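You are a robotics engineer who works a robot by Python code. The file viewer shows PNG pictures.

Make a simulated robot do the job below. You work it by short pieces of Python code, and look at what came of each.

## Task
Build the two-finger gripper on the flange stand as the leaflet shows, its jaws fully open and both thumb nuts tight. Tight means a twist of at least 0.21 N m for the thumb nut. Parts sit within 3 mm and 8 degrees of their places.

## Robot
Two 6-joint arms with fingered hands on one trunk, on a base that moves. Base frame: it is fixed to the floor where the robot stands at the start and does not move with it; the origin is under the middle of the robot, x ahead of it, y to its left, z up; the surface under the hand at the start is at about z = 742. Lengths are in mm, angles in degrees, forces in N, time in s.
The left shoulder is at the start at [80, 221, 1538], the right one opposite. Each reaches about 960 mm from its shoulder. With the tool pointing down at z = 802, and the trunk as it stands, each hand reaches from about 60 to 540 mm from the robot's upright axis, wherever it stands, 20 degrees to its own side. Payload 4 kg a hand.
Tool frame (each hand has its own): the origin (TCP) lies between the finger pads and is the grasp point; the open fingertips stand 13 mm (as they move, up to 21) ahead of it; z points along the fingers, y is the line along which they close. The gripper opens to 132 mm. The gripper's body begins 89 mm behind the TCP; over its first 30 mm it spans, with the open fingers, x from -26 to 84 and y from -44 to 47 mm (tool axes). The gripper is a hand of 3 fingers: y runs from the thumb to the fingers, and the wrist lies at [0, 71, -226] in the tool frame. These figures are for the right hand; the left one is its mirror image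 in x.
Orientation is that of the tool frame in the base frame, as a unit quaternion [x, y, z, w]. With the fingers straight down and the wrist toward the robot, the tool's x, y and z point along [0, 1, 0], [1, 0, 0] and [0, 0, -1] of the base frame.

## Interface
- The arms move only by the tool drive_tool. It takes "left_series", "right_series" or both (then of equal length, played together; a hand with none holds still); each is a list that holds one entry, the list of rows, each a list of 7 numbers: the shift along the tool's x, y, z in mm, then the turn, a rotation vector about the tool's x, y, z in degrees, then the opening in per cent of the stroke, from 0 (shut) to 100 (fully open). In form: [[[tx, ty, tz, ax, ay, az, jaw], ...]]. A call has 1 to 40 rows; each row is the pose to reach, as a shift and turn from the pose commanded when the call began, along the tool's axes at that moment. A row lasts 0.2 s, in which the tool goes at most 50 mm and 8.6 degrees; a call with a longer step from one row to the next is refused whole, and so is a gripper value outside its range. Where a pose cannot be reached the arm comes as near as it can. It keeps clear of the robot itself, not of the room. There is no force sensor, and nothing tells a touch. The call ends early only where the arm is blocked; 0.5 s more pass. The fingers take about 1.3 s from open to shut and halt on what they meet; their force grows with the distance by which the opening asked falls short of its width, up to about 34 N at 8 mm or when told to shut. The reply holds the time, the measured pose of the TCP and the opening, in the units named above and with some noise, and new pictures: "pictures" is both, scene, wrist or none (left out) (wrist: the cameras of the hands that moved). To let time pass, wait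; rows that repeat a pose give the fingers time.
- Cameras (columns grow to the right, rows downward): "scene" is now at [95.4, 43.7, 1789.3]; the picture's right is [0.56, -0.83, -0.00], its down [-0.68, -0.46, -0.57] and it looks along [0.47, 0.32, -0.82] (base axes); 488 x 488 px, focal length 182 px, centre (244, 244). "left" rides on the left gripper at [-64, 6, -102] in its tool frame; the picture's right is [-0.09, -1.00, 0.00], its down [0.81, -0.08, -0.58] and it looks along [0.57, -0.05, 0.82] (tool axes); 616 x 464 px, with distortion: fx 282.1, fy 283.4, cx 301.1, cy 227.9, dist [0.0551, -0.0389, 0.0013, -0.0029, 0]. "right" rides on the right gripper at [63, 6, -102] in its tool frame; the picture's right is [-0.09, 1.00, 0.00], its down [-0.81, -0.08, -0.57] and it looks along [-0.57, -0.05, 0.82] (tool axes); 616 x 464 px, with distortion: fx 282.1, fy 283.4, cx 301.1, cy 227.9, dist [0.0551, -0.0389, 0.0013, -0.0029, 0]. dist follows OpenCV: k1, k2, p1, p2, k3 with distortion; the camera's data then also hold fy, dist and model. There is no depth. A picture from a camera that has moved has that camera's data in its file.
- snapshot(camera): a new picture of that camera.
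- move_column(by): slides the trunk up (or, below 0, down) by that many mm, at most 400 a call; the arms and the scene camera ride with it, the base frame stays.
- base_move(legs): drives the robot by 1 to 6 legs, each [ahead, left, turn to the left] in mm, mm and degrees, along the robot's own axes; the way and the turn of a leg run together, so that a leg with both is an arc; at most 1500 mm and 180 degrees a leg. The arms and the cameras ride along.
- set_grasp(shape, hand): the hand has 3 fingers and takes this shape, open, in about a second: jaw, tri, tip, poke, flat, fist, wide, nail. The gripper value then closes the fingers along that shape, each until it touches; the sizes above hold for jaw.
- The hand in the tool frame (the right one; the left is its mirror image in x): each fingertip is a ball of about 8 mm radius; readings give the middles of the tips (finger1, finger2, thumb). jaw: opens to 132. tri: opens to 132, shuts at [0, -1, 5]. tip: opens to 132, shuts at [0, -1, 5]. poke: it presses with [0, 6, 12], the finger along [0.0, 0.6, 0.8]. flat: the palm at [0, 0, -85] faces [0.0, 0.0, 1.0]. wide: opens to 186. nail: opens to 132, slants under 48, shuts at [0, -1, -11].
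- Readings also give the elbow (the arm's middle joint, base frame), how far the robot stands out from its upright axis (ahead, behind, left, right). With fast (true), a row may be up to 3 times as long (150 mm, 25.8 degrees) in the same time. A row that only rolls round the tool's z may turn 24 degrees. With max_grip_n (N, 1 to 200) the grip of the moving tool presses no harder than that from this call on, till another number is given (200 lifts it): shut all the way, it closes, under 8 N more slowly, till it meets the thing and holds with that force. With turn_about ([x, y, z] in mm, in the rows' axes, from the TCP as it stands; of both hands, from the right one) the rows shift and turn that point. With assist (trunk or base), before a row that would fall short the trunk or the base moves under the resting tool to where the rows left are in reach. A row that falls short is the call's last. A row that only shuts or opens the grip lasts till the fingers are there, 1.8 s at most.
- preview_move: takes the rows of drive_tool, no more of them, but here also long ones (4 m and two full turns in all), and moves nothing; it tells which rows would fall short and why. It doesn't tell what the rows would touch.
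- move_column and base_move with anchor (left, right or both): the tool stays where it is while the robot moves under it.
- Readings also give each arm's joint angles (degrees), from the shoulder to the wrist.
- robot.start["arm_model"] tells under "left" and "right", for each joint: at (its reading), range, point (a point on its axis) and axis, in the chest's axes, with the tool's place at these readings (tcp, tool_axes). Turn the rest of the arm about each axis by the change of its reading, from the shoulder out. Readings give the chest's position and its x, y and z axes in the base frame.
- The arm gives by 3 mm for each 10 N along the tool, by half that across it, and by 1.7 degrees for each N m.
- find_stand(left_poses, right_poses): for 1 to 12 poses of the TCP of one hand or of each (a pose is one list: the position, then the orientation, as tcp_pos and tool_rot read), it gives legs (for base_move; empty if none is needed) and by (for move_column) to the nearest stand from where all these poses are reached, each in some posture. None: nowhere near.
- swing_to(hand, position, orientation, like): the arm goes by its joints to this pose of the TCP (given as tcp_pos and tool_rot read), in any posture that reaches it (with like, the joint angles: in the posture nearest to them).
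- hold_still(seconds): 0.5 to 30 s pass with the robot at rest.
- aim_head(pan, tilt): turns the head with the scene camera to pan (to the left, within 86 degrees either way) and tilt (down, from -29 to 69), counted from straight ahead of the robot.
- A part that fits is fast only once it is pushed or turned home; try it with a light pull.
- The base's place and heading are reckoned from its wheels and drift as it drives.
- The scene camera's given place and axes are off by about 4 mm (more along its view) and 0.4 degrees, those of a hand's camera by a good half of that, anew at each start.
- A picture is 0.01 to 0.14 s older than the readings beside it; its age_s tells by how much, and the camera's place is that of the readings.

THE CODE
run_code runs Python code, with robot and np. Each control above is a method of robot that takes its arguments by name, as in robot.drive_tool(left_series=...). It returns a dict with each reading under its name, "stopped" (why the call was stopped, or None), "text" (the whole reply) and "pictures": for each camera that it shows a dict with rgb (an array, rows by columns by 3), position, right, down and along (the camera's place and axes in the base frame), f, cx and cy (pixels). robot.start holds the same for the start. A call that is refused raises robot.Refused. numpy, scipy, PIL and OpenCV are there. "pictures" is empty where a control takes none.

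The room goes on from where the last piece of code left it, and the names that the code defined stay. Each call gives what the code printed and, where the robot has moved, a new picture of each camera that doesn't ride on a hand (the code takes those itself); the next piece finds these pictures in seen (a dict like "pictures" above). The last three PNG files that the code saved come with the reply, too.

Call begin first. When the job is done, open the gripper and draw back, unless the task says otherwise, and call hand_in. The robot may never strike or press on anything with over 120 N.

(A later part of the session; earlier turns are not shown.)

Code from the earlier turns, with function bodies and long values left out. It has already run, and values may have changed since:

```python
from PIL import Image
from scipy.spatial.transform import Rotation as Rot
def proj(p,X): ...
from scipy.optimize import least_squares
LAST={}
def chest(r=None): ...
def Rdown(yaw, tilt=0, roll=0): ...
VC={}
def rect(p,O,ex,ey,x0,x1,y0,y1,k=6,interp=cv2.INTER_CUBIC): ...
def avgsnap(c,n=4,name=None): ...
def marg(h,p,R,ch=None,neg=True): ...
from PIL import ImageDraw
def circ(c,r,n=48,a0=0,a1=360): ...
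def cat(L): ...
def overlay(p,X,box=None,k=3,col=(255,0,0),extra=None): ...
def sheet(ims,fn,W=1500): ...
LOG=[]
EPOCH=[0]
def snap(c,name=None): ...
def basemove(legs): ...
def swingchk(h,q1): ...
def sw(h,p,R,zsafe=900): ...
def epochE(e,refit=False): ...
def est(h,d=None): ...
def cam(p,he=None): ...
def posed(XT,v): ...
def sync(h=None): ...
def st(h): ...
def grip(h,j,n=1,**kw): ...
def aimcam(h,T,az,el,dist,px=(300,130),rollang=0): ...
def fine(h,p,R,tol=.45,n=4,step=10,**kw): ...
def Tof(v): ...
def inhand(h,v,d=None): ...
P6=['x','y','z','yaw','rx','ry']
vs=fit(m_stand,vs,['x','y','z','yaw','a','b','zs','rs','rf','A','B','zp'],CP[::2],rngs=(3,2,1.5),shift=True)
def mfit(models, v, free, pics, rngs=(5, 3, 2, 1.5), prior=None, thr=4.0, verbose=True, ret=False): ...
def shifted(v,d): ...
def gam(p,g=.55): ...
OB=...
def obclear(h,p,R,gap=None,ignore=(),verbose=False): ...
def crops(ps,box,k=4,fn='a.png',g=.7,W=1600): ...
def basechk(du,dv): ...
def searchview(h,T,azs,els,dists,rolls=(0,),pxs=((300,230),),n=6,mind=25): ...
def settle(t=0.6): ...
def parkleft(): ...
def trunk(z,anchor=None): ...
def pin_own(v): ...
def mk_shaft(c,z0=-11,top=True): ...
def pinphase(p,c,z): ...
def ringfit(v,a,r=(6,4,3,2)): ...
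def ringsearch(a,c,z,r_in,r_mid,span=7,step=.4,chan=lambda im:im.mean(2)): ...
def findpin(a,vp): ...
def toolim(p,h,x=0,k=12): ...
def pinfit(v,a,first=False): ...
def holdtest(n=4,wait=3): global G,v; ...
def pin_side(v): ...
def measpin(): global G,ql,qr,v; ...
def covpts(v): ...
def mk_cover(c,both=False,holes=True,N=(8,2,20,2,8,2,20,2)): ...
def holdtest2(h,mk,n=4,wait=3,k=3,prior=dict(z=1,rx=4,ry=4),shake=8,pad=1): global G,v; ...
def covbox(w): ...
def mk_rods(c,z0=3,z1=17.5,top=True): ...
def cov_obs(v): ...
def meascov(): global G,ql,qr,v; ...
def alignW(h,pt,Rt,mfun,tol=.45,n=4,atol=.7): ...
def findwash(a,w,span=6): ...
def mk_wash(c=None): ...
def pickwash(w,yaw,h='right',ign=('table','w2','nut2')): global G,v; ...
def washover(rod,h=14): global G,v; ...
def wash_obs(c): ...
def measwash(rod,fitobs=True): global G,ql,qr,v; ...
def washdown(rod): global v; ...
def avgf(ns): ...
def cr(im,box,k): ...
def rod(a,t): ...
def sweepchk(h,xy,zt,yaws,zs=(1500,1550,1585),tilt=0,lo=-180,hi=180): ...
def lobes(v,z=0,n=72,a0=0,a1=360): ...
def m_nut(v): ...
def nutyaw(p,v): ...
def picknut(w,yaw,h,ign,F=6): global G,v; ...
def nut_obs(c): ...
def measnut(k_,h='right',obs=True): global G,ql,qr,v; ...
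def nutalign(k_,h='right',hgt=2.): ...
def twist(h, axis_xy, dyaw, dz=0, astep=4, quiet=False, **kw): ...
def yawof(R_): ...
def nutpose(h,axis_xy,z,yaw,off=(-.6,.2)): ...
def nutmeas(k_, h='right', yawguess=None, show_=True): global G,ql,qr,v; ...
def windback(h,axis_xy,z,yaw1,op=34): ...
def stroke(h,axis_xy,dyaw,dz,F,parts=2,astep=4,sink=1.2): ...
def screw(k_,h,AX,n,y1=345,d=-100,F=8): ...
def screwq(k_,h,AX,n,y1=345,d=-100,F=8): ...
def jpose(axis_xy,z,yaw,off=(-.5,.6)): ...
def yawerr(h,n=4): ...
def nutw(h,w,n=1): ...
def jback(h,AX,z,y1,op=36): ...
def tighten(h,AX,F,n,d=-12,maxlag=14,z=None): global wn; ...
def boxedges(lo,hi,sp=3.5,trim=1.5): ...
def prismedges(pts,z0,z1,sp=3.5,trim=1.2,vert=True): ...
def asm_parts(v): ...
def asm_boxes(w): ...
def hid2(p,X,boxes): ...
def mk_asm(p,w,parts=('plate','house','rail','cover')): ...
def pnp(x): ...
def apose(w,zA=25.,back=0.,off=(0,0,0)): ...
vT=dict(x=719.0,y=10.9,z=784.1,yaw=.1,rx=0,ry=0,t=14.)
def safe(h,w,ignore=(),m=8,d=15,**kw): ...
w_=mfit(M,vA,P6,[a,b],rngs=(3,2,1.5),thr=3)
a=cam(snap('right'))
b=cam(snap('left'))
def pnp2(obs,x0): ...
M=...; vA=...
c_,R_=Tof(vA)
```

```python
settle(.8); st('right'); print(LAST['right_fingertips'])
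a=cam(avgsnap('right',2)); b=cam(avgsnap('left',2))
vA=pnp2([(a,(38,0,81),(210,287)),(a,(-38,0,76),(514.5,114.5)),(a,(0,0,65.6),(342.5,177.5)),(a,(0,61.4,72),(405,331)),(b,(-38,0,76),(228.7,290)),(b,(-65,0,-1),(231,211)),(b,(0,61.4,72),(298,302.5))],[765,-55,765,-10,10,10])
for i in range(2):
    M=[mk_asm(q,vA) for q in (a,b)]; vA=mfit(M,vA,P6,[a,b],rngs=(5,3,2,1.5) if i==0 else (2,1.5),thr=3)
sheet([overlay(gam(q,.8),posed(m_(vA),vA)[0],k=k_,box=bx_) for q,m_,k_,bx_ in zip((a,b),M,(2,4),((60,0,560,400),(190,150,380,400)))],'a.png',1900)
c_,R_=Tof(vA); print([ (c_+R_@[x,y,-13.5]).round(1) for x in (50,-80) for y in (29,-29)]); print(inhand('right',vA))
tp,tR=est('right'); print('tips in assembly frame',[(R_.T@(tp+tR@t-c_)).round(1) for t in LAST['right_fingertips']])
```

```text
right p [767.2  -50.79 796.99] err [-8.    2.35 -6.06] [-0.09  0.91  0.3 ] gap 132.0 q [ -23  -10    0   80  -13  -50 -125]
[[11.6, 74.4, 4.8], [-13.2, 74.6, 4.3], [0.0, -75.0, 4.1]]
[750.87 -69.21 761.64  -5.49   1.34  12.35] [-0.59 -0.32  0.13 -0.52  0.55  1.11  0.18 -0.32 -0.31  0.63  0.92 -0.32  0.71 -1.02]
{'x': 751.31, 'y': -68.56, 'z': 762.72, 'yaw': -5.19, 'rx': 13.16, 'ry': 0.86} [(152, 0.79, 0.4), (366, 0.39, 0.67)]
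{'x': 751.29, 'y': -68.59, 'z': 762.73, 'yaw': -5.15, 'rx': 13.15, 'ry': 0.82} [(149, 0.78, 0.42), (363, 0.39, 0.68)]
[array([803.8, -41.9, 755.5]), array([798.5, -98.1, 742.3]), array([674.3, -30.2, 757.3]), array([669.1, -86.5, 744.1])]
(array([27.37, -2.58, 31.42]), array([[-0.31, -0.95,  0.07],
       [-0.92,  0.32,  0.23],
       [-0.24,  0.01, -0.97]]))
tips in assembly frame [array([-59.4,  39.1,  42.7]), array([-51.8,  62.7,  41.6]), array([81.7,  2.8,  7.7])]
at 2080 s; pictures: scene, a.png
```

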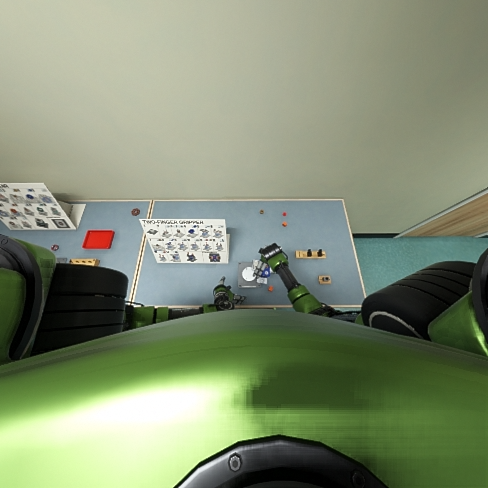

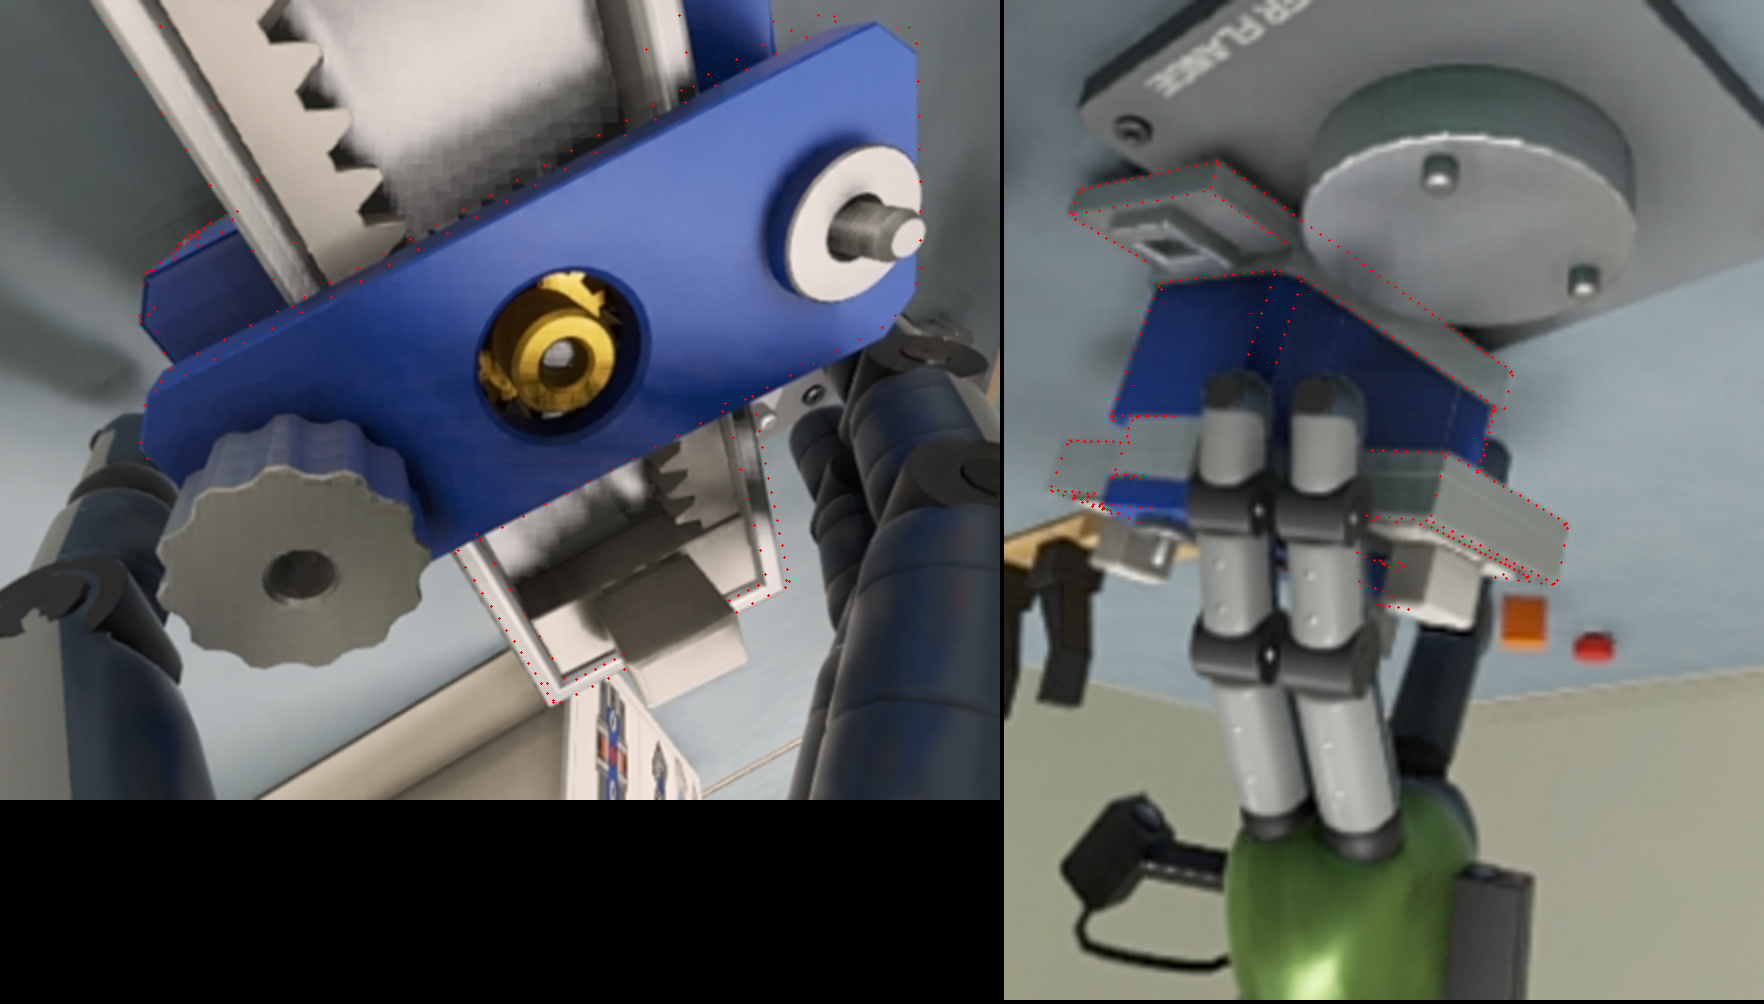

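```python
sync('right'); p_,R_=VC['right']
safe('right',[(p_-R_[:,2]*30,R_),(p_-R_[:,2]*130,R_)],ignore=('asm',),step=8); settle(.6)
b2_=cam(avgsnap('left',2)); a2_=cam(avgsnap('right',2))
M=[mk_asm(q,vA) for q in (a2_,b2_)]; vA=mfit(M,vA,P6,[a2_,b2_],rngs=(4,3,2,1.5),thr=3)
sheet([overlay(gam(q,.8),posed(m_(vA),vA)[0],k=k_) for q,m_,k_ in zip((a2_,b2_),M,(3,5))],'a.png',1900)
def handim(p,h,x,k=5):
    tp,tR=est(h,p['rd']); im=Image.fromarray(rect(gam(p,.55),tp+tR@[x,0,0],tR@[0,1,0],tR@[0,0,1],-110,110,-95,25,k)); d=ImageDraw.Draw(im)
    for y in range(-100,101,10):
        for z in range(-90,21,10):
            X=(y+110)*k;Y=(z+95)*k; s_=5 if (y%50==0 and z%50==0) else 1.5; d.line([X-s_,Y,X+s_,Y],fill=(255,0,255)); d.line([X,Y-s_,X,Y+s_],fill=(255,0,255))
    return im
ims=[handim(a2_,'right',0,4),handim(a2_,'right',12,4)]
print(grip('right',100/1.32)); settle(.6); a3_=cam(avgsnap('right',2))
ims+=[handim(a3_,'right',0,4),handim(a3_,'right',12,4)]; sheet(ims,'b.png',1900)
```

```text
margin 33.7 leaflet 165 obst 26 j6 52 q [ -15.  -12.    0.  103.   -8.  -70. -138.]
armdist 116
right p [796.97 -83.93 919.42] err [-0.83 -0.41  0.4 ] [ 0.01 -0.05  0.13] gap 132.0 q [ -15  -13    0  104   -8  -70 -139]
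{'x': 750.48, 'y': -68.26, 'z': 762.82, 'yaw': -5.62, 'rx': 12.97, 'ry': 1.15} [(306, 0.51, 0.53), (494, 0.39, 0.66)]
(101.7, array([[ 12.2,  58.7,   5.7],
       [-11.8,  57.8,   7. ],
       [  0.8, -58.1,   4.1]]))
at 2087 s; pictures: scene, a.png, b.png
```

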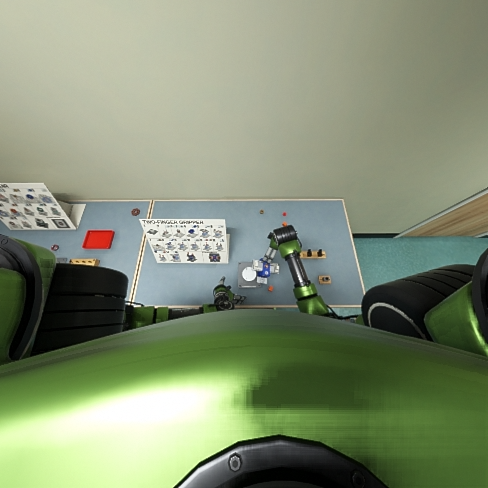

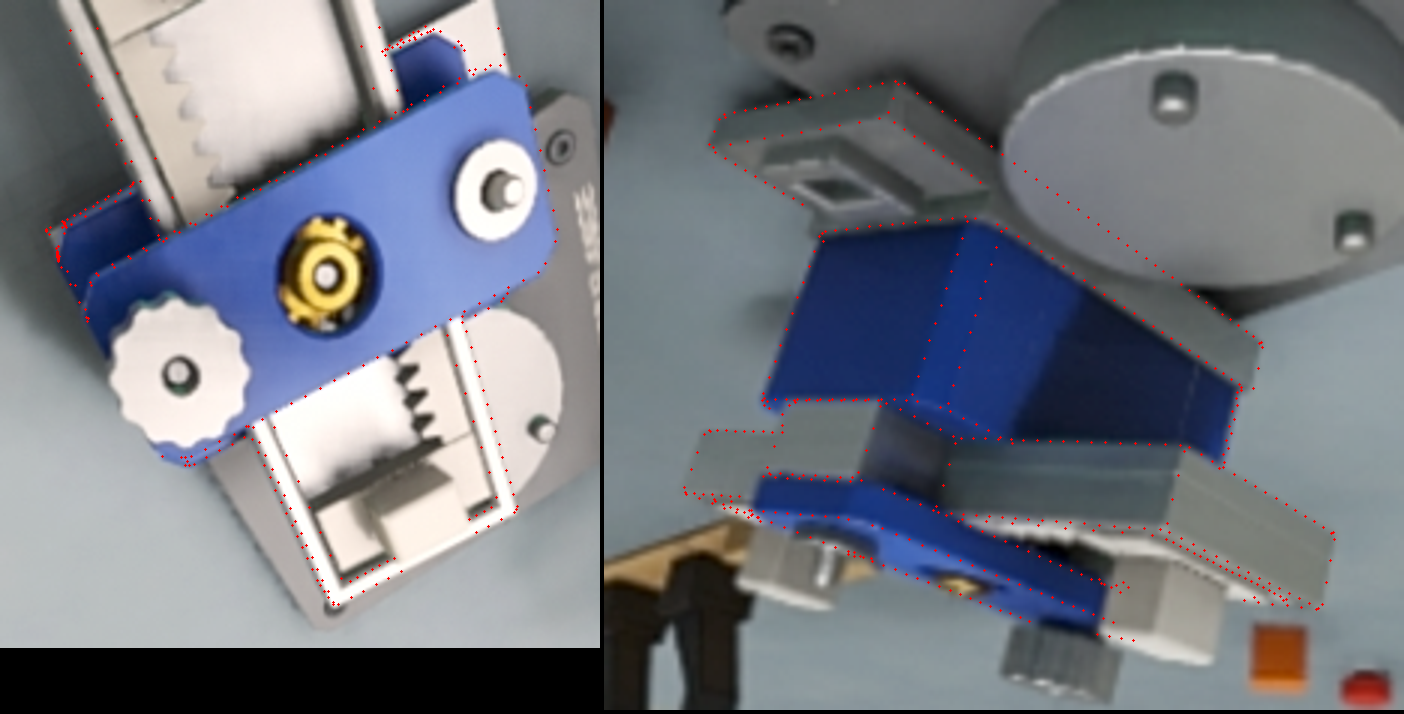

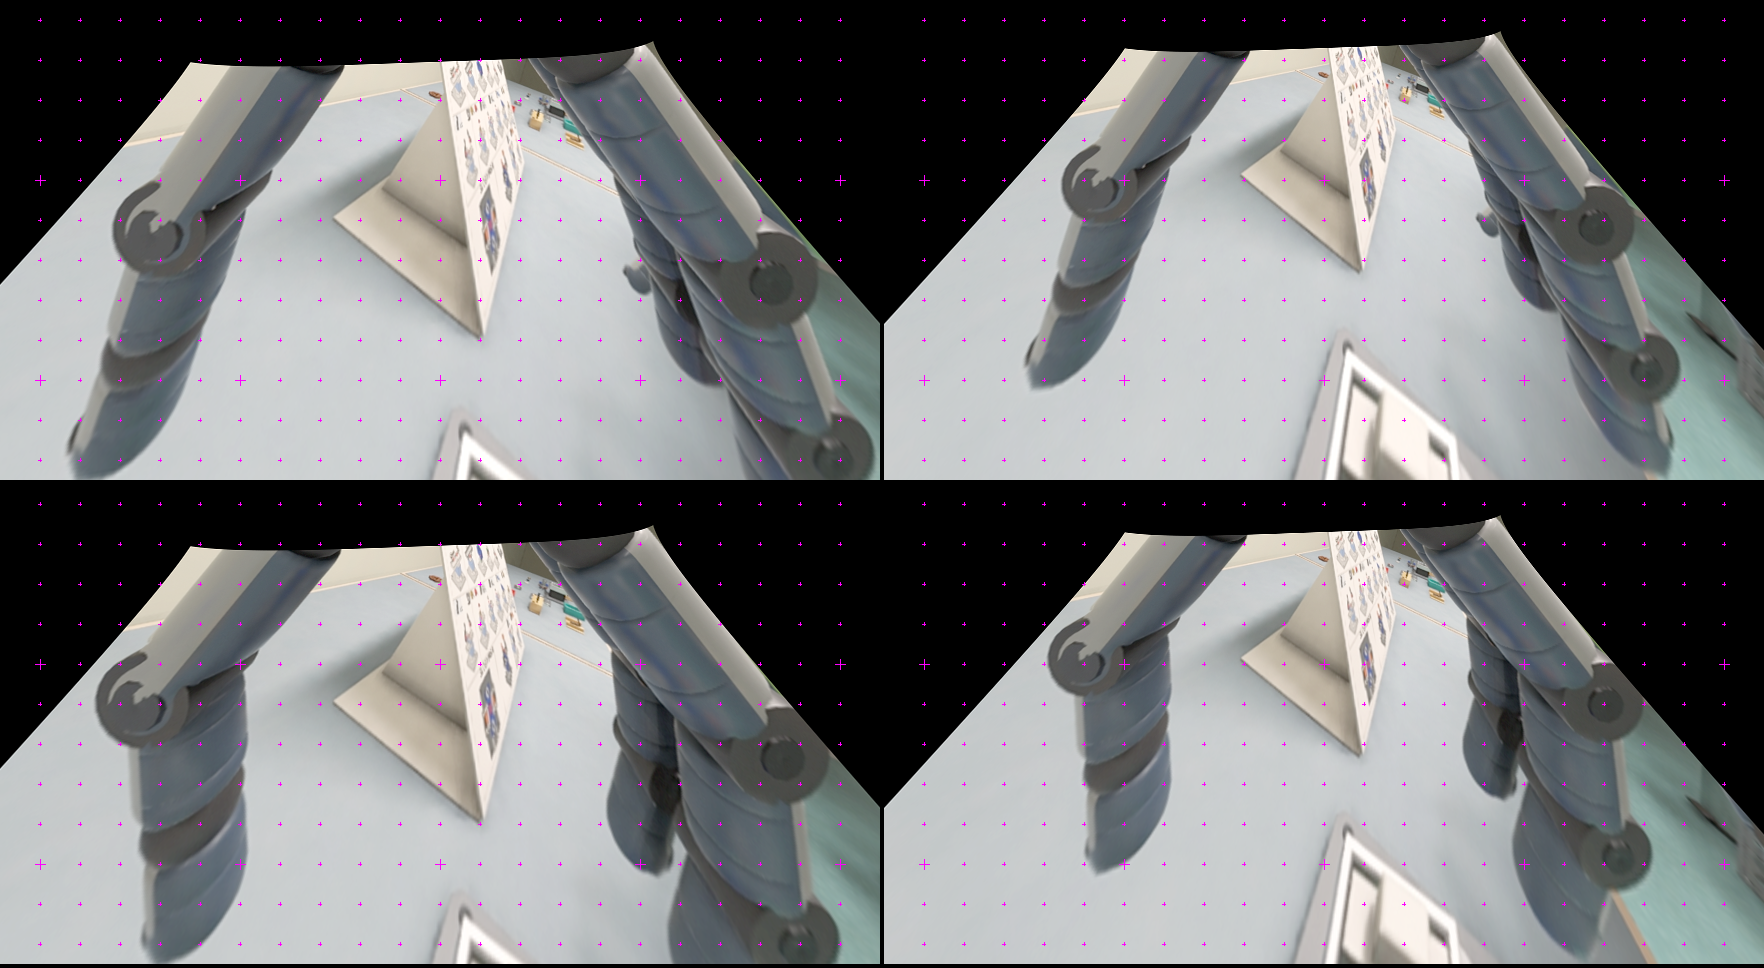

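```python
def hand2(gap,h='right'):
    f=lambda A,B:np.array(A,float)+(np.array(B,float)-A)*(gap-100)/32
    th=f([(-58,4),(-59.5,-18),(-59.5,-45),(-27,-88)],[(-75,4),(-67,-17),(-57,-43),(-27,-88)]); fi=f([(58,5),(60.5,-16),(59.5,-43),(27,-92)],[(74,5),(68,-15),(60,-43),(27,-92)])
    X=[];r=[];dp=[];rs=[8,8.7,10.2,10]
    for x,ch_ in ((0,th),(12,fi),(-12,fi)):
        for i in range(3):
            for t in np.linspace(0,1,9): X.append((x,*(ch_[i]+(ch_[i+1]-ch_[i])*t))); r.append(rs[i]+(rs[i+1]-rs[i])*t); dp.append(i+t)
        X.append((x,ch_[0][0]*1.02,12)); r.append(4.5); dp.append(1)
    sx=1 if h=='right' else -1
    for y in (-20,0,20): X.append((0,y,-115)); r.append(30); dp.append(4)
    X+=[(sx*66,6,-108),(sx*80,6,-125)]; r+=[16,20]; dp+=[4,4]
    return np.array(X),np.array(r),np.array(dp)
def sdbox(X,lo,hi):
    d=np.maximum(np.array(lo)-X,X-np.array(hi)); return np.linalg.norm(np.maximum(d,0),axis=1)+np.minimum(d.max(1),0)
def sdcyl(X,c,r,z0,z1):
    d=np.c_[np.hypot(X[:,0]-c[0],X[:,1]-c[1])-r,np.maximum(z0-X[:,2],X[:,2]-z1)]; return np.linalg.norm(np.maximum(d,0),axis=1)+np.minimum(d.max(1),0)
def sdoct(X,a_,b_,c_,z0,z1): return np.maximum(sdbox(X,(-a_,-b_,z0),(a_,b_,z1)),(np.abs(X[:,0])+np.abs(X[:,1])-(a_+b_-c_))/2**.5)
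def sdasm(X,nuts=(1,)):
    D=dict(plate=np.minimum(sdbox(X,(-80,-29,-14),(50,29,-5)),sdbox(X,(-50,-29,-6),(50,29,0))),sock=sdbox(X,(-77,-15,-6),(-54,15,0)),house=sdoct(X,50,29,5,0,40.3),ear=sdbox(X,(-49.3,-14.6,40.3),(49.3,14.6,56.2)),rail=sdbox(X,(-27.6,-75.7,40.3),(27.6,75.7,56.2)),
      cover=sdoct(X,50,20,5,57,64.3),peg=np.minimum(sdbox(X,(-10,54.5,56),(10,68,72)),sdbox(X,(-10,-68,56),(10,-54.5,72))),wash=sdcyl(X,(-38,0),8.7,64,68.3),rod=sdcyl(X,(-38,0),3,64,76.3))
    for s in nuts: D['nut%d'%s]=sdcyl(X,(38*s,0),13.8,68,81)
    return D
def gA(side,roll,yA,zA,tilt=0):
    Rt=Rot.from_euler('X',roll,degrees=True).as_matrix()@Rdown(side,tilt); return np.array([0,yA,zA])-Rt@[0,0,4.7],Rt
def gclear(p,R_,gap,skip=0.):
    X,r,dp=hand2(gap); k=dp>=skip; D=sdasm(X[k]@R_.T+p); o={n:(d-r[k]).min() for n,d in D.items() if not(skip and n=='house')}; n=min(o,key=o.get); return round(o[n],1),n
for side in (180,0):
  for roll in (0,15,25,35,45,-25):
    o_=[]
    for zA in (20,26,32):
        p_,R_=gA(side,roll,0,zA); o_.append((zA,gclear(p_,R_,99,.5),min(gclear(p_-R_[:,2]*d,R_,122) for d in range(0,60,4))))
    print(side,roll,o_)
```

```text
180 0 [(20, (np.float64(-10.5), 'nut1'), (np.float64(-11.7), 'nut1')), (26, (np.float64(-6.5), 'nut1'), (np.float64(-8.0), 'nut1')), (32, (np.float64(-3.0), 'nut1'), (np.float64(-4.9), 'nut1'))]
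180 15 [(20, (np.float64(-3.9), 'nut1'), (np.float64(-4.9), 'nut1')), (26, (np.float64(-2.5), 'nut1'), (np.float64(-3.9), 'nut1')), (32, (np.float64(-0.4), 'nut1'), (np.float64(-2.2), 'nut1'))]
180 25 [(20, (np.float64(-0.4), 'cover'), (np.float64(-1.9), 'cover')), (26, (np.float64(-0.3), 'cover'), (np.float64(-1.0), 'cover')), (32, (np.float64(-0.0), 'cover'), (np.float64(1.0), 'cover'))]
180 35 [(20, (np.float64(-1.5), 'cover'), (np.float64(-1.3), 'cover')), (26, (np.float64(0.1), 'cover'), (np.float64(1.6), 'cover')), (32, (np.float64(0.1), 'cover'), (np.float64(2.1), 'cover'))]
180 45 [(20, (np.float64(0.3), 'cover'), (np.float64(1.9), 'sock')), (26, (np.float64(0.1), 'cover'), (np.float64(1.9), 'cover')), (32, (np.float64(0.4), 'cover'), (np.float64(2.5), 'cover'))]
180 -25 [(20, (np.float64(-0.4), 'cover'), (np.float64(-1.9), 'cover')), (26, (np.float64(-0.3), 'cover'), (np.float64(-1.0), 'cover')), (32, (np.float64(-0.0), 'cover'), (np.float64(1.0), 'cover'))]
0 0 [(20, (np.float64(-6.0), 'nut1'), (np.float64(-5.8), 'nut1')), (26, (np.float64(-3.7), 'nut1'), (np.float64(-3.6), 'nut1')), (32, (np.float64(-1.4), 'nut1'), (np.float64(-1.2), 'nut1'))]
0 15 [(20, (np.float64(-10.0), 'nut1'), (np.float64(-9.8), 'nut1')), (26, (np.float64(-6.4), 'nut1'), (np.float64(-6.1), 'nut1')), (32, (np.float64(-3.0), 'nut1'), (np.float64(-2.8), 'nut1'))]
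0 25 [(20, (np.float64(-4.3), 'nut1'), (np.float64(-4.1), 'nut1')), (26, (np.float64(-2.9), 'nut1'), (np.float64(-2.6), 'nut1')), (32, (np.float64(-1.4), 'nut1'), (np.float64(-1.2), 'nut1'))]
0 35 [(20, (np.float64(-1.5), 'cover'), (np.float64(-1.3), 'cover')), (26, (np.float64(0.1), 'cover'), (np.float64(1.6), 'cover')), (32, (np.float64(0.1), 'cover'), (np.float64(2.1), 'cover'))]
0 45 [(20, (np.float64(0.3), 'cover'), (np.float64(1.9), 'cover')), (26, (np.float64(0.1), 'cover'), (np.float64(1.9), 'cover')), (32, (np.float64(0.4), 'cover'), (np.float64(2.5), 'cover'))]
0 -25 [(20, (np.float64(-4.3), 'nut1'), (np.float64(-4.1), 'nut1')), (26, (np.float64(-2.9), 'nut1'), (np.float64(-2.6), 'nut1')), (32, (np.float64(-1.4), 'nut1'), (np.float64(-1.2), 'nut1'))]
at 2087 s; pictures: none, as the robot has not moved
```

```python
for roll in (30,35,40):
  for yA in (0,-4,-8):
    o_=[]
    for zA in (24,28):
        p_,R_=gA(180,roll,yA,zA); o_.append((zA,gclear(p_,R_,99,.5),[min(gclear(p_-R_[:,2]*d,R_,g_) for d in range(0,80,4)) for g_ in (116,124,132)]))
    print(roll,yA,str(o_).replace('np.float64',''))
def apose(w,back=0.,g=(180,35,-5,27)):
    c,R_=Tof(w); p,Rt=gA(*g); return c+R_@(p-Rt[:,2]*back),R_@Rt
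cz=chest()[0][2]
for z_ in (1460,1500,1560):
    o_=[]
    for w_,bk in ((vA,90),(vA,0),(shifted(vA,[0,0,40]),0),(shifted(vT,[0,0,25]),0),(vT,0),(vT,90)):
        p_,R_=apose(w_,back=bk); mg,q_=marg('right',p_+[0,0,cz-z_],R_); o_.append((round(mg),None if q_ is None else q_.round().astype(int).tolist()))
    print(z_,o_)
```

```text
30 0 [(24, ((-0.1), 'cover'), [((0.6), 'cover'), ((0.8), 'cover'), ((0.4), 'cover')]), (28, ((-0.0), 'cover'), [((0.6), 'cover'), ((0.8), 'cover'), ((0.9), 'cover')])]
30 -4 [(24, ((-0.1), 'cover'), [((1.1), 'cover'), ((1.4), 'cover'), ((1.7), 'cover')]), (28, ((0.4), 'cover'), [((2.0), 'cover'), ((2.7), 'cover'), ((3.2), 'cover')])]
30 -8 [(24, ((-0.1), 'cover'), [((1.1), 'cover'), ((1.4), 'cover'), ((1.7), 'cover')]), (28, ((0.4), 'cover'), [((2.0), 'cover'), ((2.7), 'cover'), ((3.2), 'cover')])]
35 0 [(24, ((-0.1), 'cover'), [((0.7), 'cover'), ((1.0), 'cover'), ((1.3), 'cover')]), (28, ((0.2), 'cover'), [((1.8), 'cover'), ((2.2), 'cover'), ((2.6), 'cover')])]
35 -4 [(24, ((-0.1), 'cover'), [((0.7), 'cover'), ((1.0), 'cover'), ((1.3), 'cover')]), (28, ((0.2), 'cover'), [((1.8), 'cover'), ((2.3), 'cover'), ((2.8), 'cover')])]
35 -8 [(24, ((0.4), 'cover'), [((1.8), 'cover'), ((2.6), 'cover'), ((3.3), 'cover')]), (28, ((0.4), 'cover'), [((1.9), 'cover'), ((2.6), 'cover'), ((3.3), 'cover')])]
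40 0 [(24, ((-0.2), 'cover'), [((0.4), 'cover'), ((0.7), 'cover'), ((1.1), 'cover')]), (28, ((0.1), 'cover'), [((1.4), 'cover'), ((1.9), 'cover'), ((2.2), 'cover')])]
40 -4 [(24, ((0.1), 'cover'), [((1.8), 'cover'), ((2.5), 'cover'), ((2.9), 'cover')]), (28, ((0.1), 'cover'), [((1.8), 'cover'), ((2.5), 'cover'), ((2.9), 'cover')])]
40 -8 [(24, ((0.8), 'cover'), [((3.0), 'cover'), ((3.7), 'cover'), ((4.6), 'cover')]), (28, ((0.7), 'cover'), [((3.0), 'cover'), ((3.7), 'cover'), ((4.6), 'cover')])]
1460 [(21, [34, -26, 0, 105, 60, -68, 151]), (22, [15, -26, 0, 94, 66, -47, 150]), (14, [15, -28, 0, 103, 61, -50, 158]), (20, [-25, -31, 0, 112, 15, -31, -152]), (18, [-25, -30, 0, 107, 17, -27, -154]), (-3, [-7, -35, 0, 122, 31, -44, -175])]
1500 [(27, [34, -24, 0, 96, 62, -65, 145]), (30, [15, -22, 0, 84, 72, -44, 142]), (22, [15, -26, 0, 94, 66, -47, 150]), (16, [-25, -29, 0, 103, 18, -25, -156]), (13, [-25, -28, 0, 98, 22, -21, -159]), (-8, [-7, -34, 0, 114, 35, -38, -180])]
1560 [(37, [34, -19, 0, 82, 67, -61, 135]), (46, [15, -16, 0, 67, 83, -42, 126]), (35, [15, -20, 0, 79, 75, -44, 137]), (6, [-25, -25, 0, 90, 29, -16, -166]), (-3, [-25, -23, 0, 84, 37, -13, -175]), (2, [-7, -31, 0, 102, 44, -31, 170])]
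at 2087 s; pictures: none, as the robot has not moved
```

```python
def interp(wps,step=15,astep=5):
    out=[wps[0]]
    for (pa,Ra),(pb,Rb) in zip(wps[:-1],wps[1:]):
        rv=Rot.from_matrix(Ra.T@Rb).as_rotvec(); n=int(max(1,np.ceil(np.linalg.norm(pb-pa)/step),np.ceil(np.degrees(np.linalg.norm(rv))/astep)))
        out+=[(pa+(pb-pa)*i/n,Ra@Rot.from_rotvec(rv*i/n).as_matrix()) for i in range(1,n+1)]
    return out
def pathm(h,wps,d):
    q=None; mm=999; s6=999; qs=[]
    for p,R_ in interp(wps,25,8):
        mg,qq=marg(h,p-d,R_)
        if qq is None or (q is not None and np.abs(qq-q).max()>40): return -99,0,None
        q=qq; mm=min(mm,mg); s6=min(s6,abs(q[5])); qs.append(q)
    return round(mm),round(s6),(qs[0].round().astype(int).tolist(),qs[-1].round().astype(int).tolist())
for g in ((180,38,-7,27),(180,-38,7,27)):
    W_=[apose(vA,90,g),apose(vA,0,g),apose(shifted(vA,[0,0,40]),0,g),apose(shifted(vT,[0,0,25]),0,g),apose(vT,0,g),apose(vT,90,g)]
    for du,dv in ((0,0),(0,-60),(0,-120),(0,60),(0,120),(-60,0),(-60,80),(60,0)):
        print(g[1],du,dv,[(z_,pathm('right',W_,np.array([du,dv,z_-cz]))[:2]) for z_ in (1440,1500,1560)])
```

```text
38 0 0 [(1440, (-99, 0)), (1500, (-99, 0)), (1560, (-3, 14))]
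38 0 -60 [(1440, (-99, 0)), (1500, (-99, 0)), (1560, (-99, 0))]
38 0 -120 [(1440, (-99, 0)), (1500, (-99, 0)), (1560, (-99, 0))]
38 0 60 [(1440, (1, 41)), (1500, (11, 35)), (1560, (24, 31))]
38 0 120 [(1440, (18, 58)), (1500, (27, 53)), (1560, (35, 48))]
38 -60 0 [(1440, (-99, 0)), (1500, (-99, 0)), (1560, (1, 20))]
38 -60 80 [(1440, (2, 48)), (1500, (11, 41)), (1560, (24, 36))]
38 60 0 [(1440, (-99, 0)), (1500, (-99, 0)), (1560, (-99, 0))]
-38 0 0 [(1440, (10, 82)), (1500, (16, 74)), (1560, (24, 67))]
-38 0 -60 [(1440, (10, 86)), (1500, (17, 79)), (1560, (15, 71))]
-38 0 -120 [(1440, (12, 89)), (1500, (22, 81)), (1560, (-99, 0))]
-38 0 60 [(1440, (11, 75)), (1500, (17, 68)), (1560, (24, 61))]
-38 0 120 [(1440, (14, 66)), (1500, (20, 59)), (1560, (27, 52))]
-38 -60 0 [(1440, (16, 76)), (1500, (23, 69)), (1560, (30, 61))]
-38 -60 80 [(1440, (19, 68)), (1500, (25, 61)), (1560, (31, 54))]
-38 60 0 [(1440, (3, 88)), (1500, (10, 81)), (1560, (17, 73))]
at 2087 s; pictures: none, as the robot has not moved
```

```python
OB['asm']=(665,812,-160,10,855); OB['flange']=(678,760,-30,52,778); OB['nut1']=(583,615,74,106,754)
grip('right',100)
print(basechk(0,100)); assert min(basechk(0,100))>25
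basemove([[0,100,0]]); epochE(EPOCH[0],True); st('left'); st('right')
o_=searchview('left',[715,11,775],(135,145,155),(24,28,32),(180,200),(0,),((300,170),(300,200)),mind=22)
```

```text
[np.float64(77.22547671005357), np.float64(53.386735309397096)]
base None [421.99 128.65   0.  ] 27.9
epoch 26 3 [ 417.76  128.01 1556.67]
left p [624.85 194.   856.53] err [0. 0. 0.] [ 0. -0. -0.] gap 131.7 q [-85 -33   0 102 -44 -83 -30]
right p [796.23  18.06 918.31] err [0. 0. 0.] [ 0. -0.  0.] gap 132.1 q [ -15  -13    0  104   -8  -70 -139]
28 (135, 28, 180, 0, (300, 200)) [679.  48. 808.] [-79. -10.   0.  75. -52. -72. -26.]
28 (135, 32, 200, 0, (300, 200)) [669.  58. 823.] [-79. -12.   0.  81. -48. -76. -32.]
26 (135, 24, 180, 0, (300, 200)) [678.  49. 805.] [-81. -11.   0.  73. -55. -71. -19.]
26 (135, 28, 200, 0, (300, 200)) [667.  60. 818.] [-81. -13.   0.  79. -51. -75. -25.]
26 (135, 32, 200, 0, (300, 170)) [674.  55. 834.] [-81. -14.   0.  82. -52. -76. -25.]
25 (145, 32, 200, 0, (300, 200)) [662.  49. 823.] [-82.  -8.   0.  77. -45. -86. -24.]
at 2090 s; pictures: scene
```

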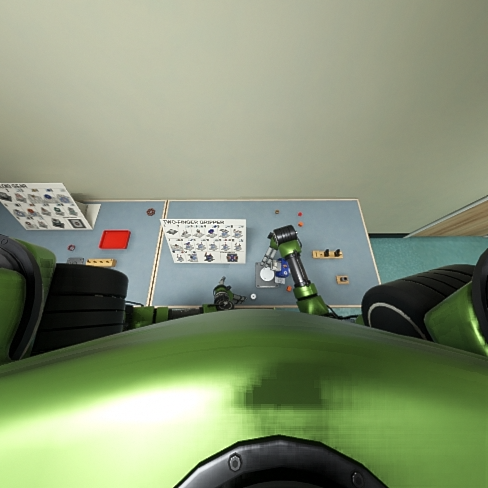

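```python
OB['seat']=(688,750,-66,88,900); OB['seat2']=(636,772,-22,44,905)
o_=searchview('left',[715,11,778],(125,135,145),(20,24,28),(235,255),(0,),((300,170),(300,200),(300,230)),mind=22,n=10)
```

```text
31 (125, 28, 235, 0, (300, 230)) [654.  97. 826.] [-76. -21.   0.  89. -49. -68. -41.]
29 (125, 24, 235, 0, (300, 230)) [652. 100. 819.] [-78. -22.   0.  86. -53. -65. -34.]
29 (125, 28, 235, 0, (300, 200)) [658.  93. 837.] [-78. -22.   0.  90. -53. -66. -34.]
29 (125, 28, 255, 0, (300, 230)) [644. 112. 836.] [-78. -24.   0.  92. -49. -70. -41.]
27 (125, 20, 235, 0, (300, 230)) [651. 102. 811.] [-80. -22.   0.  83. -57. -63. -26.]
27 (125, 24, 235, 0, (300, 200)) [656.  96. 830.] [-80. -23.   0.  87. -57. -64. -26.]
27 (125, 28, 255, 0, (300, 200)) [648. 107. 847.] [-80. -25.   0.  93. -53. -68. -33.]
26 (125, 24, 255, 0, (300, 230)) [642. 115. 827.] [-81. -25.   0.  90. -52. -67. -33.]
25 (125, 24, 235, 0, (300, 170)) [659.  94. 842.] [-82. -24.   0.  87. -62. -64. -18.]
25 (125, 28, 255, 0, (300, 170)) [652. 104. 858.] [-82. -27.   0.  94. -57. -67. -26.]
at 2090 s; pictures: none, as the robot has not moved
```

```python
PO,RO=aimcam('left',[715,11,778],132,23,250,(300,200)); print(PO,obclear('left',PO,RO,verbose=True))
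safe('left',[(PO,RO)],step=20); settle(.6)
b=cam(avgsnap('left',3)); a=cam(avgsnap('right',3))
vs=dict(vs,x=718.9,y=11.0,rx=0,ry=0)
def m_stand3(v):
    return cat([circ([i*v['a'],j*v['b'],v['zs']],v['rs'],14) for i in (1,-1) for j in (1,-1)]+[circ([0,0,0],v['rf'],70)])
def mk_stand(p,w,boxes):
    X=posed(m_stand3(w),w)[0]; c=Tof(w)[0]; keep=~hid2(p,X,boxes); uv=proj(p,X); keep&=(uv[:,0]>8)&(uv[:,0]<608)&(uv[:,1]>8)&(uv[:,1]<456)
    o=p['position']; t=(c[2]-o[2])/(X[:56,2]-o[2])
    for f_ in (0,.5,1): Y=o+(X[:56]-o)*(t+(1-t)*f_)[:,None]; keep[:56]&=np.hypot(*(Y-c)[:,:2].T)>41
    def m(v): X,T=m_stand3(v); return X[keep],T[keep]
    return m
def fat(bx,e=3): return [(w,lo-e,hi+e) for w,lo,hi in bx]
for q in (a,b): w_=mfit([mk_stand(q,vs,fat(asm_boxes(vA)))],vs,['x','y','z','yaw'],[q],rngs=(6,3,2,1.5),prior=dict(z=.7),thr=3)
MS=[mk_stand(q,vs,fat(asm_boxes(vA))) for q in (a,b)]; vs=mfit(MS,vs,['x','y','z','yaw'],[a,b],rngs=(6,3,2,1.5),thr=3)
M=[mk_asm(q,vA) for q in (a,b)]; vA=mfit(M,vA,P6,[a,b],rngs=(6,4,3,2,1.5),thr=3)
sheet([overlay(gam(q,.8),posed(m_(vA),vA)[0],k=k_,extra=posed(ms(vs),vs)[0],box=bx_) for q,m_,ms,k_,bx_ in zip((a,b),M,MS,(2,4),((60,0,500,330),(170,110,420,300)))],'a.png',1900)
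```

```text
{}
[636.37  99.31 834.25] (np.float64(39.75522227708586), 'seat2')
margin 17.0 leaflet 109 obst 40 j6 77 q [-90. -22.   0.  87. -54. -77. -17.]
armdist 116
left p [635.11  99.02 834.01] err [-1.26 -0.3  -0.24] [ 0.02 -0.06  0.21] gap 131.7 q [-91 -22   0  87 -53 -78 -16]
{'x': 719.35, 'y': 11.54, 'z': 770.33, 'yaw': 0.02} [(62, 0.13, 0.9)]
{'x': 718.49, 'y': 13.4, 'z': 770.1, 'yaw': -0.03} [(108, 0.23, 0.79)]
{'x': 719.23, 'y': 12.21, 'z': 769.32, 'yaw': 0.02} [(62, 0.28, 0.81), (108, 0.36, 0.69)]
{'x': 749.75, 'y': -65.62, 'z': 761.35, 'yaw': -5.61, 'rx': 12.85, 'ry': 0.95} [(86, 0.55, 0.52), (473, 0.36, 0.72)]
at 2093 s; pictures: scene, a.png
```

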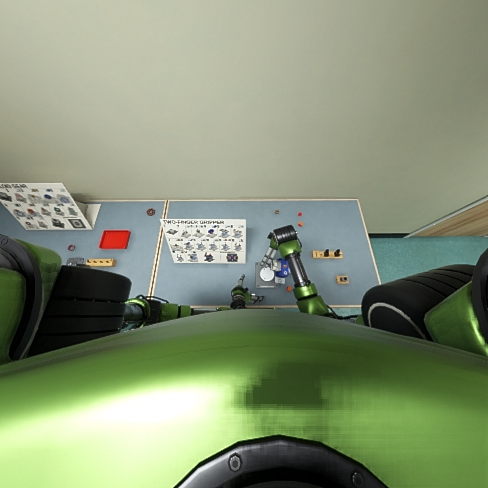

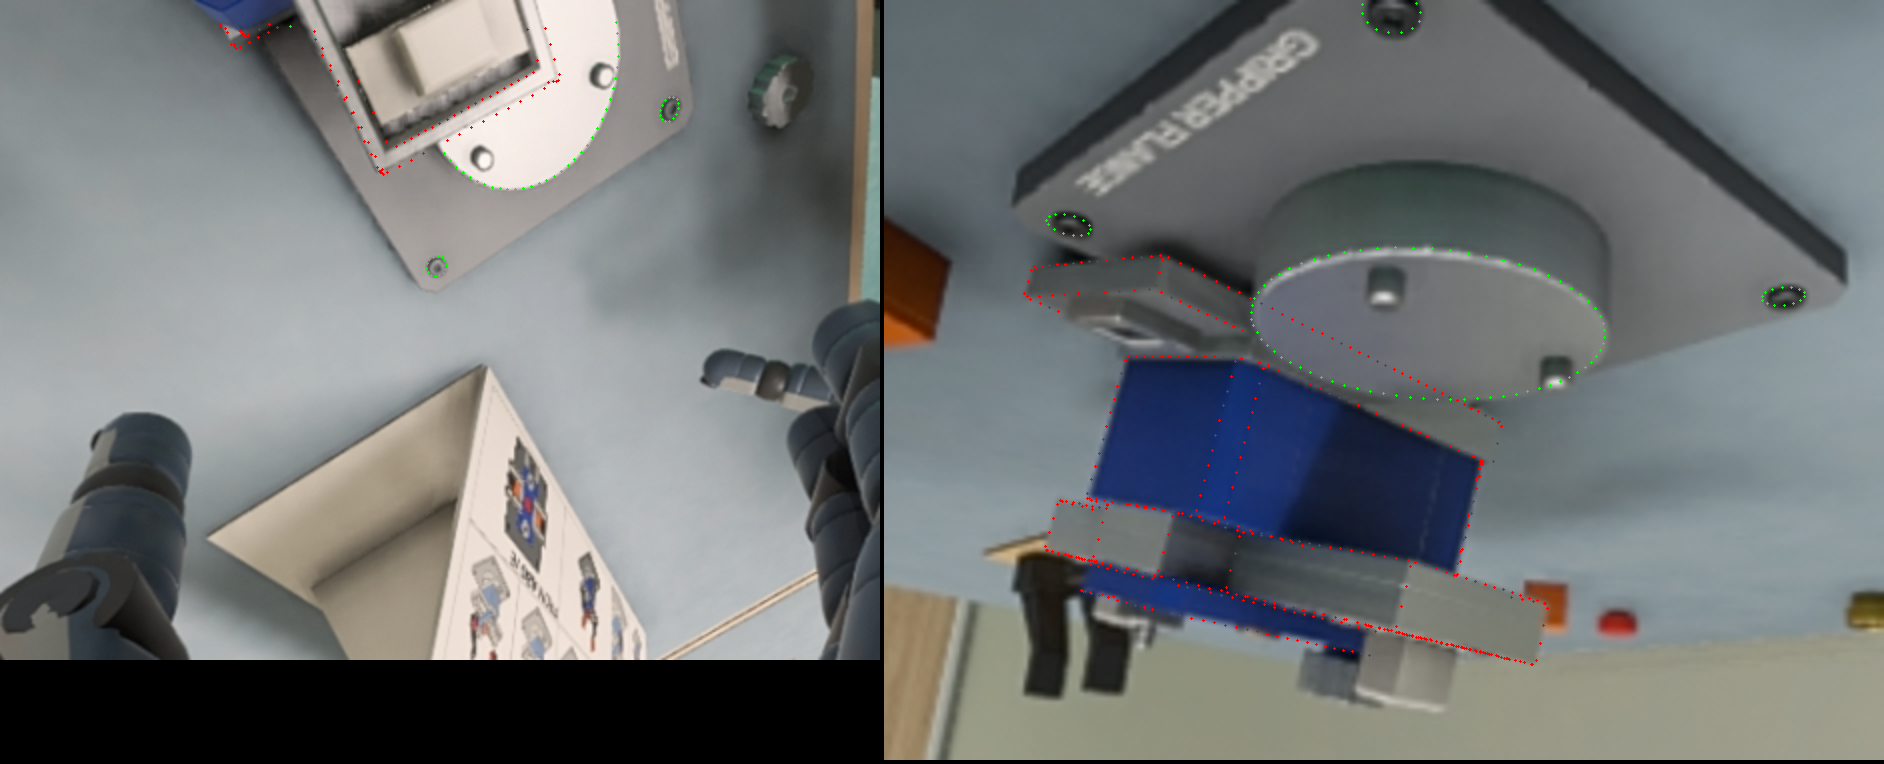

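```python
vs.update(x=719.3,y=11.6,z=770.15,yaw=0.); vA=shifted(vA,[.6,-1.8,.7])
GA=(180,38,-7,27)
sync('right'); p_,R_=VC['right']
safe('right',[(np.array([790,-120,1010.]),R_)],step=25,ignore=('seat','seat2'))
pg,Rg=apose(vA,300,GA); print(pg,marg('right',pg,Rg))
mg,q_=marg('right',pg,Rg); print(swingchk('right',q_))
```

```text
margin 5.7 leaflet 129 obst 57 j6 71 q [  12.  -13.    0.  120.    3.  -84. -166.]
armdist 125
right p [ 790.15 -120.26 1011.05] err [ 0.15 -0.26  1.05] [ 0.1  -0.03 -0.03] gap 132.1 q [  12  -14    0  120    4  -84 -167]
[ 729.6  -315.71  979.15] (np.float64(13.044673544305951), array([  68.99,    6.14,    0.  ,   79.47,   58.29, -101.96,  140.89]))
(np.float64(189.23446256369863), np.float64(902.2361689263628))
at 2095 s; pictures: scene
```

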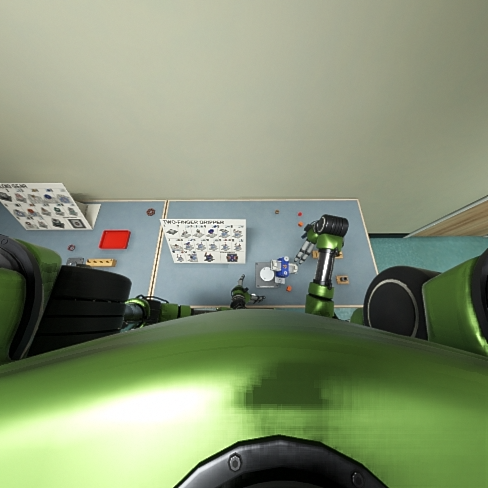

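```python
sw('right',pg,Rg,zsafe=890)
safe('right',[apose(vA,170,GA)],step=20,ignore=('seat','seat2','asm')); settle(.6); SA=[cam(avgsnap('right',3))]
safe('right',[apose(vA,100,GA)],step=15,ignore=('seat','seat2','asm')); settle(.6); SA+=[cam(avgsnap('right',3))]
def regS(p,w,prior=dict(x=1.5,y=1.5,z=.7),extra=()):
    m=mk_stand(p,vs,fat(asm_boxes(w))+list(extra)); u=mfit([m],vs,['x','y','z'],[p],rngs=(5,3,2,1.5),prior=prior,thr=3,verbose=False)
    q=dict(p); d=Tof(vs)[0]-Tof(u)[0]; q['position']=p['position']+d; q['shift']=d; q['refm']=m; print('regS',p['h'],d,len(m(vs)[0])); return q
SA.append(regS(cam(avgsnap('left',3)),vA))
for q in SA: w_=mfit([mk_asm(q,vA)],vA,P6,[q],rngs=(5,3,2,1.5),thr=3,prior=dict(x=2,y=2,z=2))
M=[mk_asm(q,vA) for q in SA]; vA=mfit(M,vA,P6,SA,rngs=(5,3,2,1.5),thr=3)
sheet([overlay(gam(q,.8),posed(m_(vA),vA)[0],k=k_) for q,m_,k_ in zip(SA,M,(4,3,4))],'a.png',1900)
```

```text
swing clearance 189 902
right p [ 729.95 -316.11  978.42] err [ 0.35 -0.4  -0.73] [ 0.17  0.02 -0.12] gap 132.1 q [  70    6    0   79   58 -102  141]
margin 14.3 leaflet 334 obst 107 j6 89 q [ 61.  -4.   0.  76.  59. -89. 134.]
armdist 187
right p [ 736.22 -214.02  896.8 ] err [-1.88  1.22 -0.29] [-0.16  0.19 -0.02] gap 132.1 q [ 62  -4   0  77  59 -89 133]
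margin 27.9 leaflet 277 obst 64 j6 80 q [ 55.  -7.   0.  71.  62. -80. 129.]
armdist 173
right p [ 743.96 -163.58  853.54] err [ 1.29 -2.44  0.64] [-0.12 -0.32  0.04] gap 132.1 q [ 56  -7   0  71  62 -80 129]
regS left [ 0.97 -0.93  0.17] 112
{'x': 750.02, 'y': -66.65, 'z': 761.69, 'yaw': -5.55, 'rx': 12.87, 'ry': 1.58} [(422, 0.38, 0.66)]
{'x': 751.03, 'y': -66.82, 'z': 761.78, 'yaw': -5.56, 'rx': 12.86, 'ry': 1.43} [(434, 0.4, 0.65)]
{'x': 750.58, 'y': -68.22, 'z': 761.24, 'yaw': -5.69, 'rx': 12.47, 'ry': 1.06} [(467, 0.34, 0.73)]
{'x': 750.48, 'y': -66.5, 'z': 761.6, 'yaw': -5.67, 'rx': 12.83, 'ry': 1.32} [(418, 0.42, 0.65), (426, 0.5, 0.58), (470, 0.48, 0.61)]
at 2106 s; pictures: scene, a.png
```

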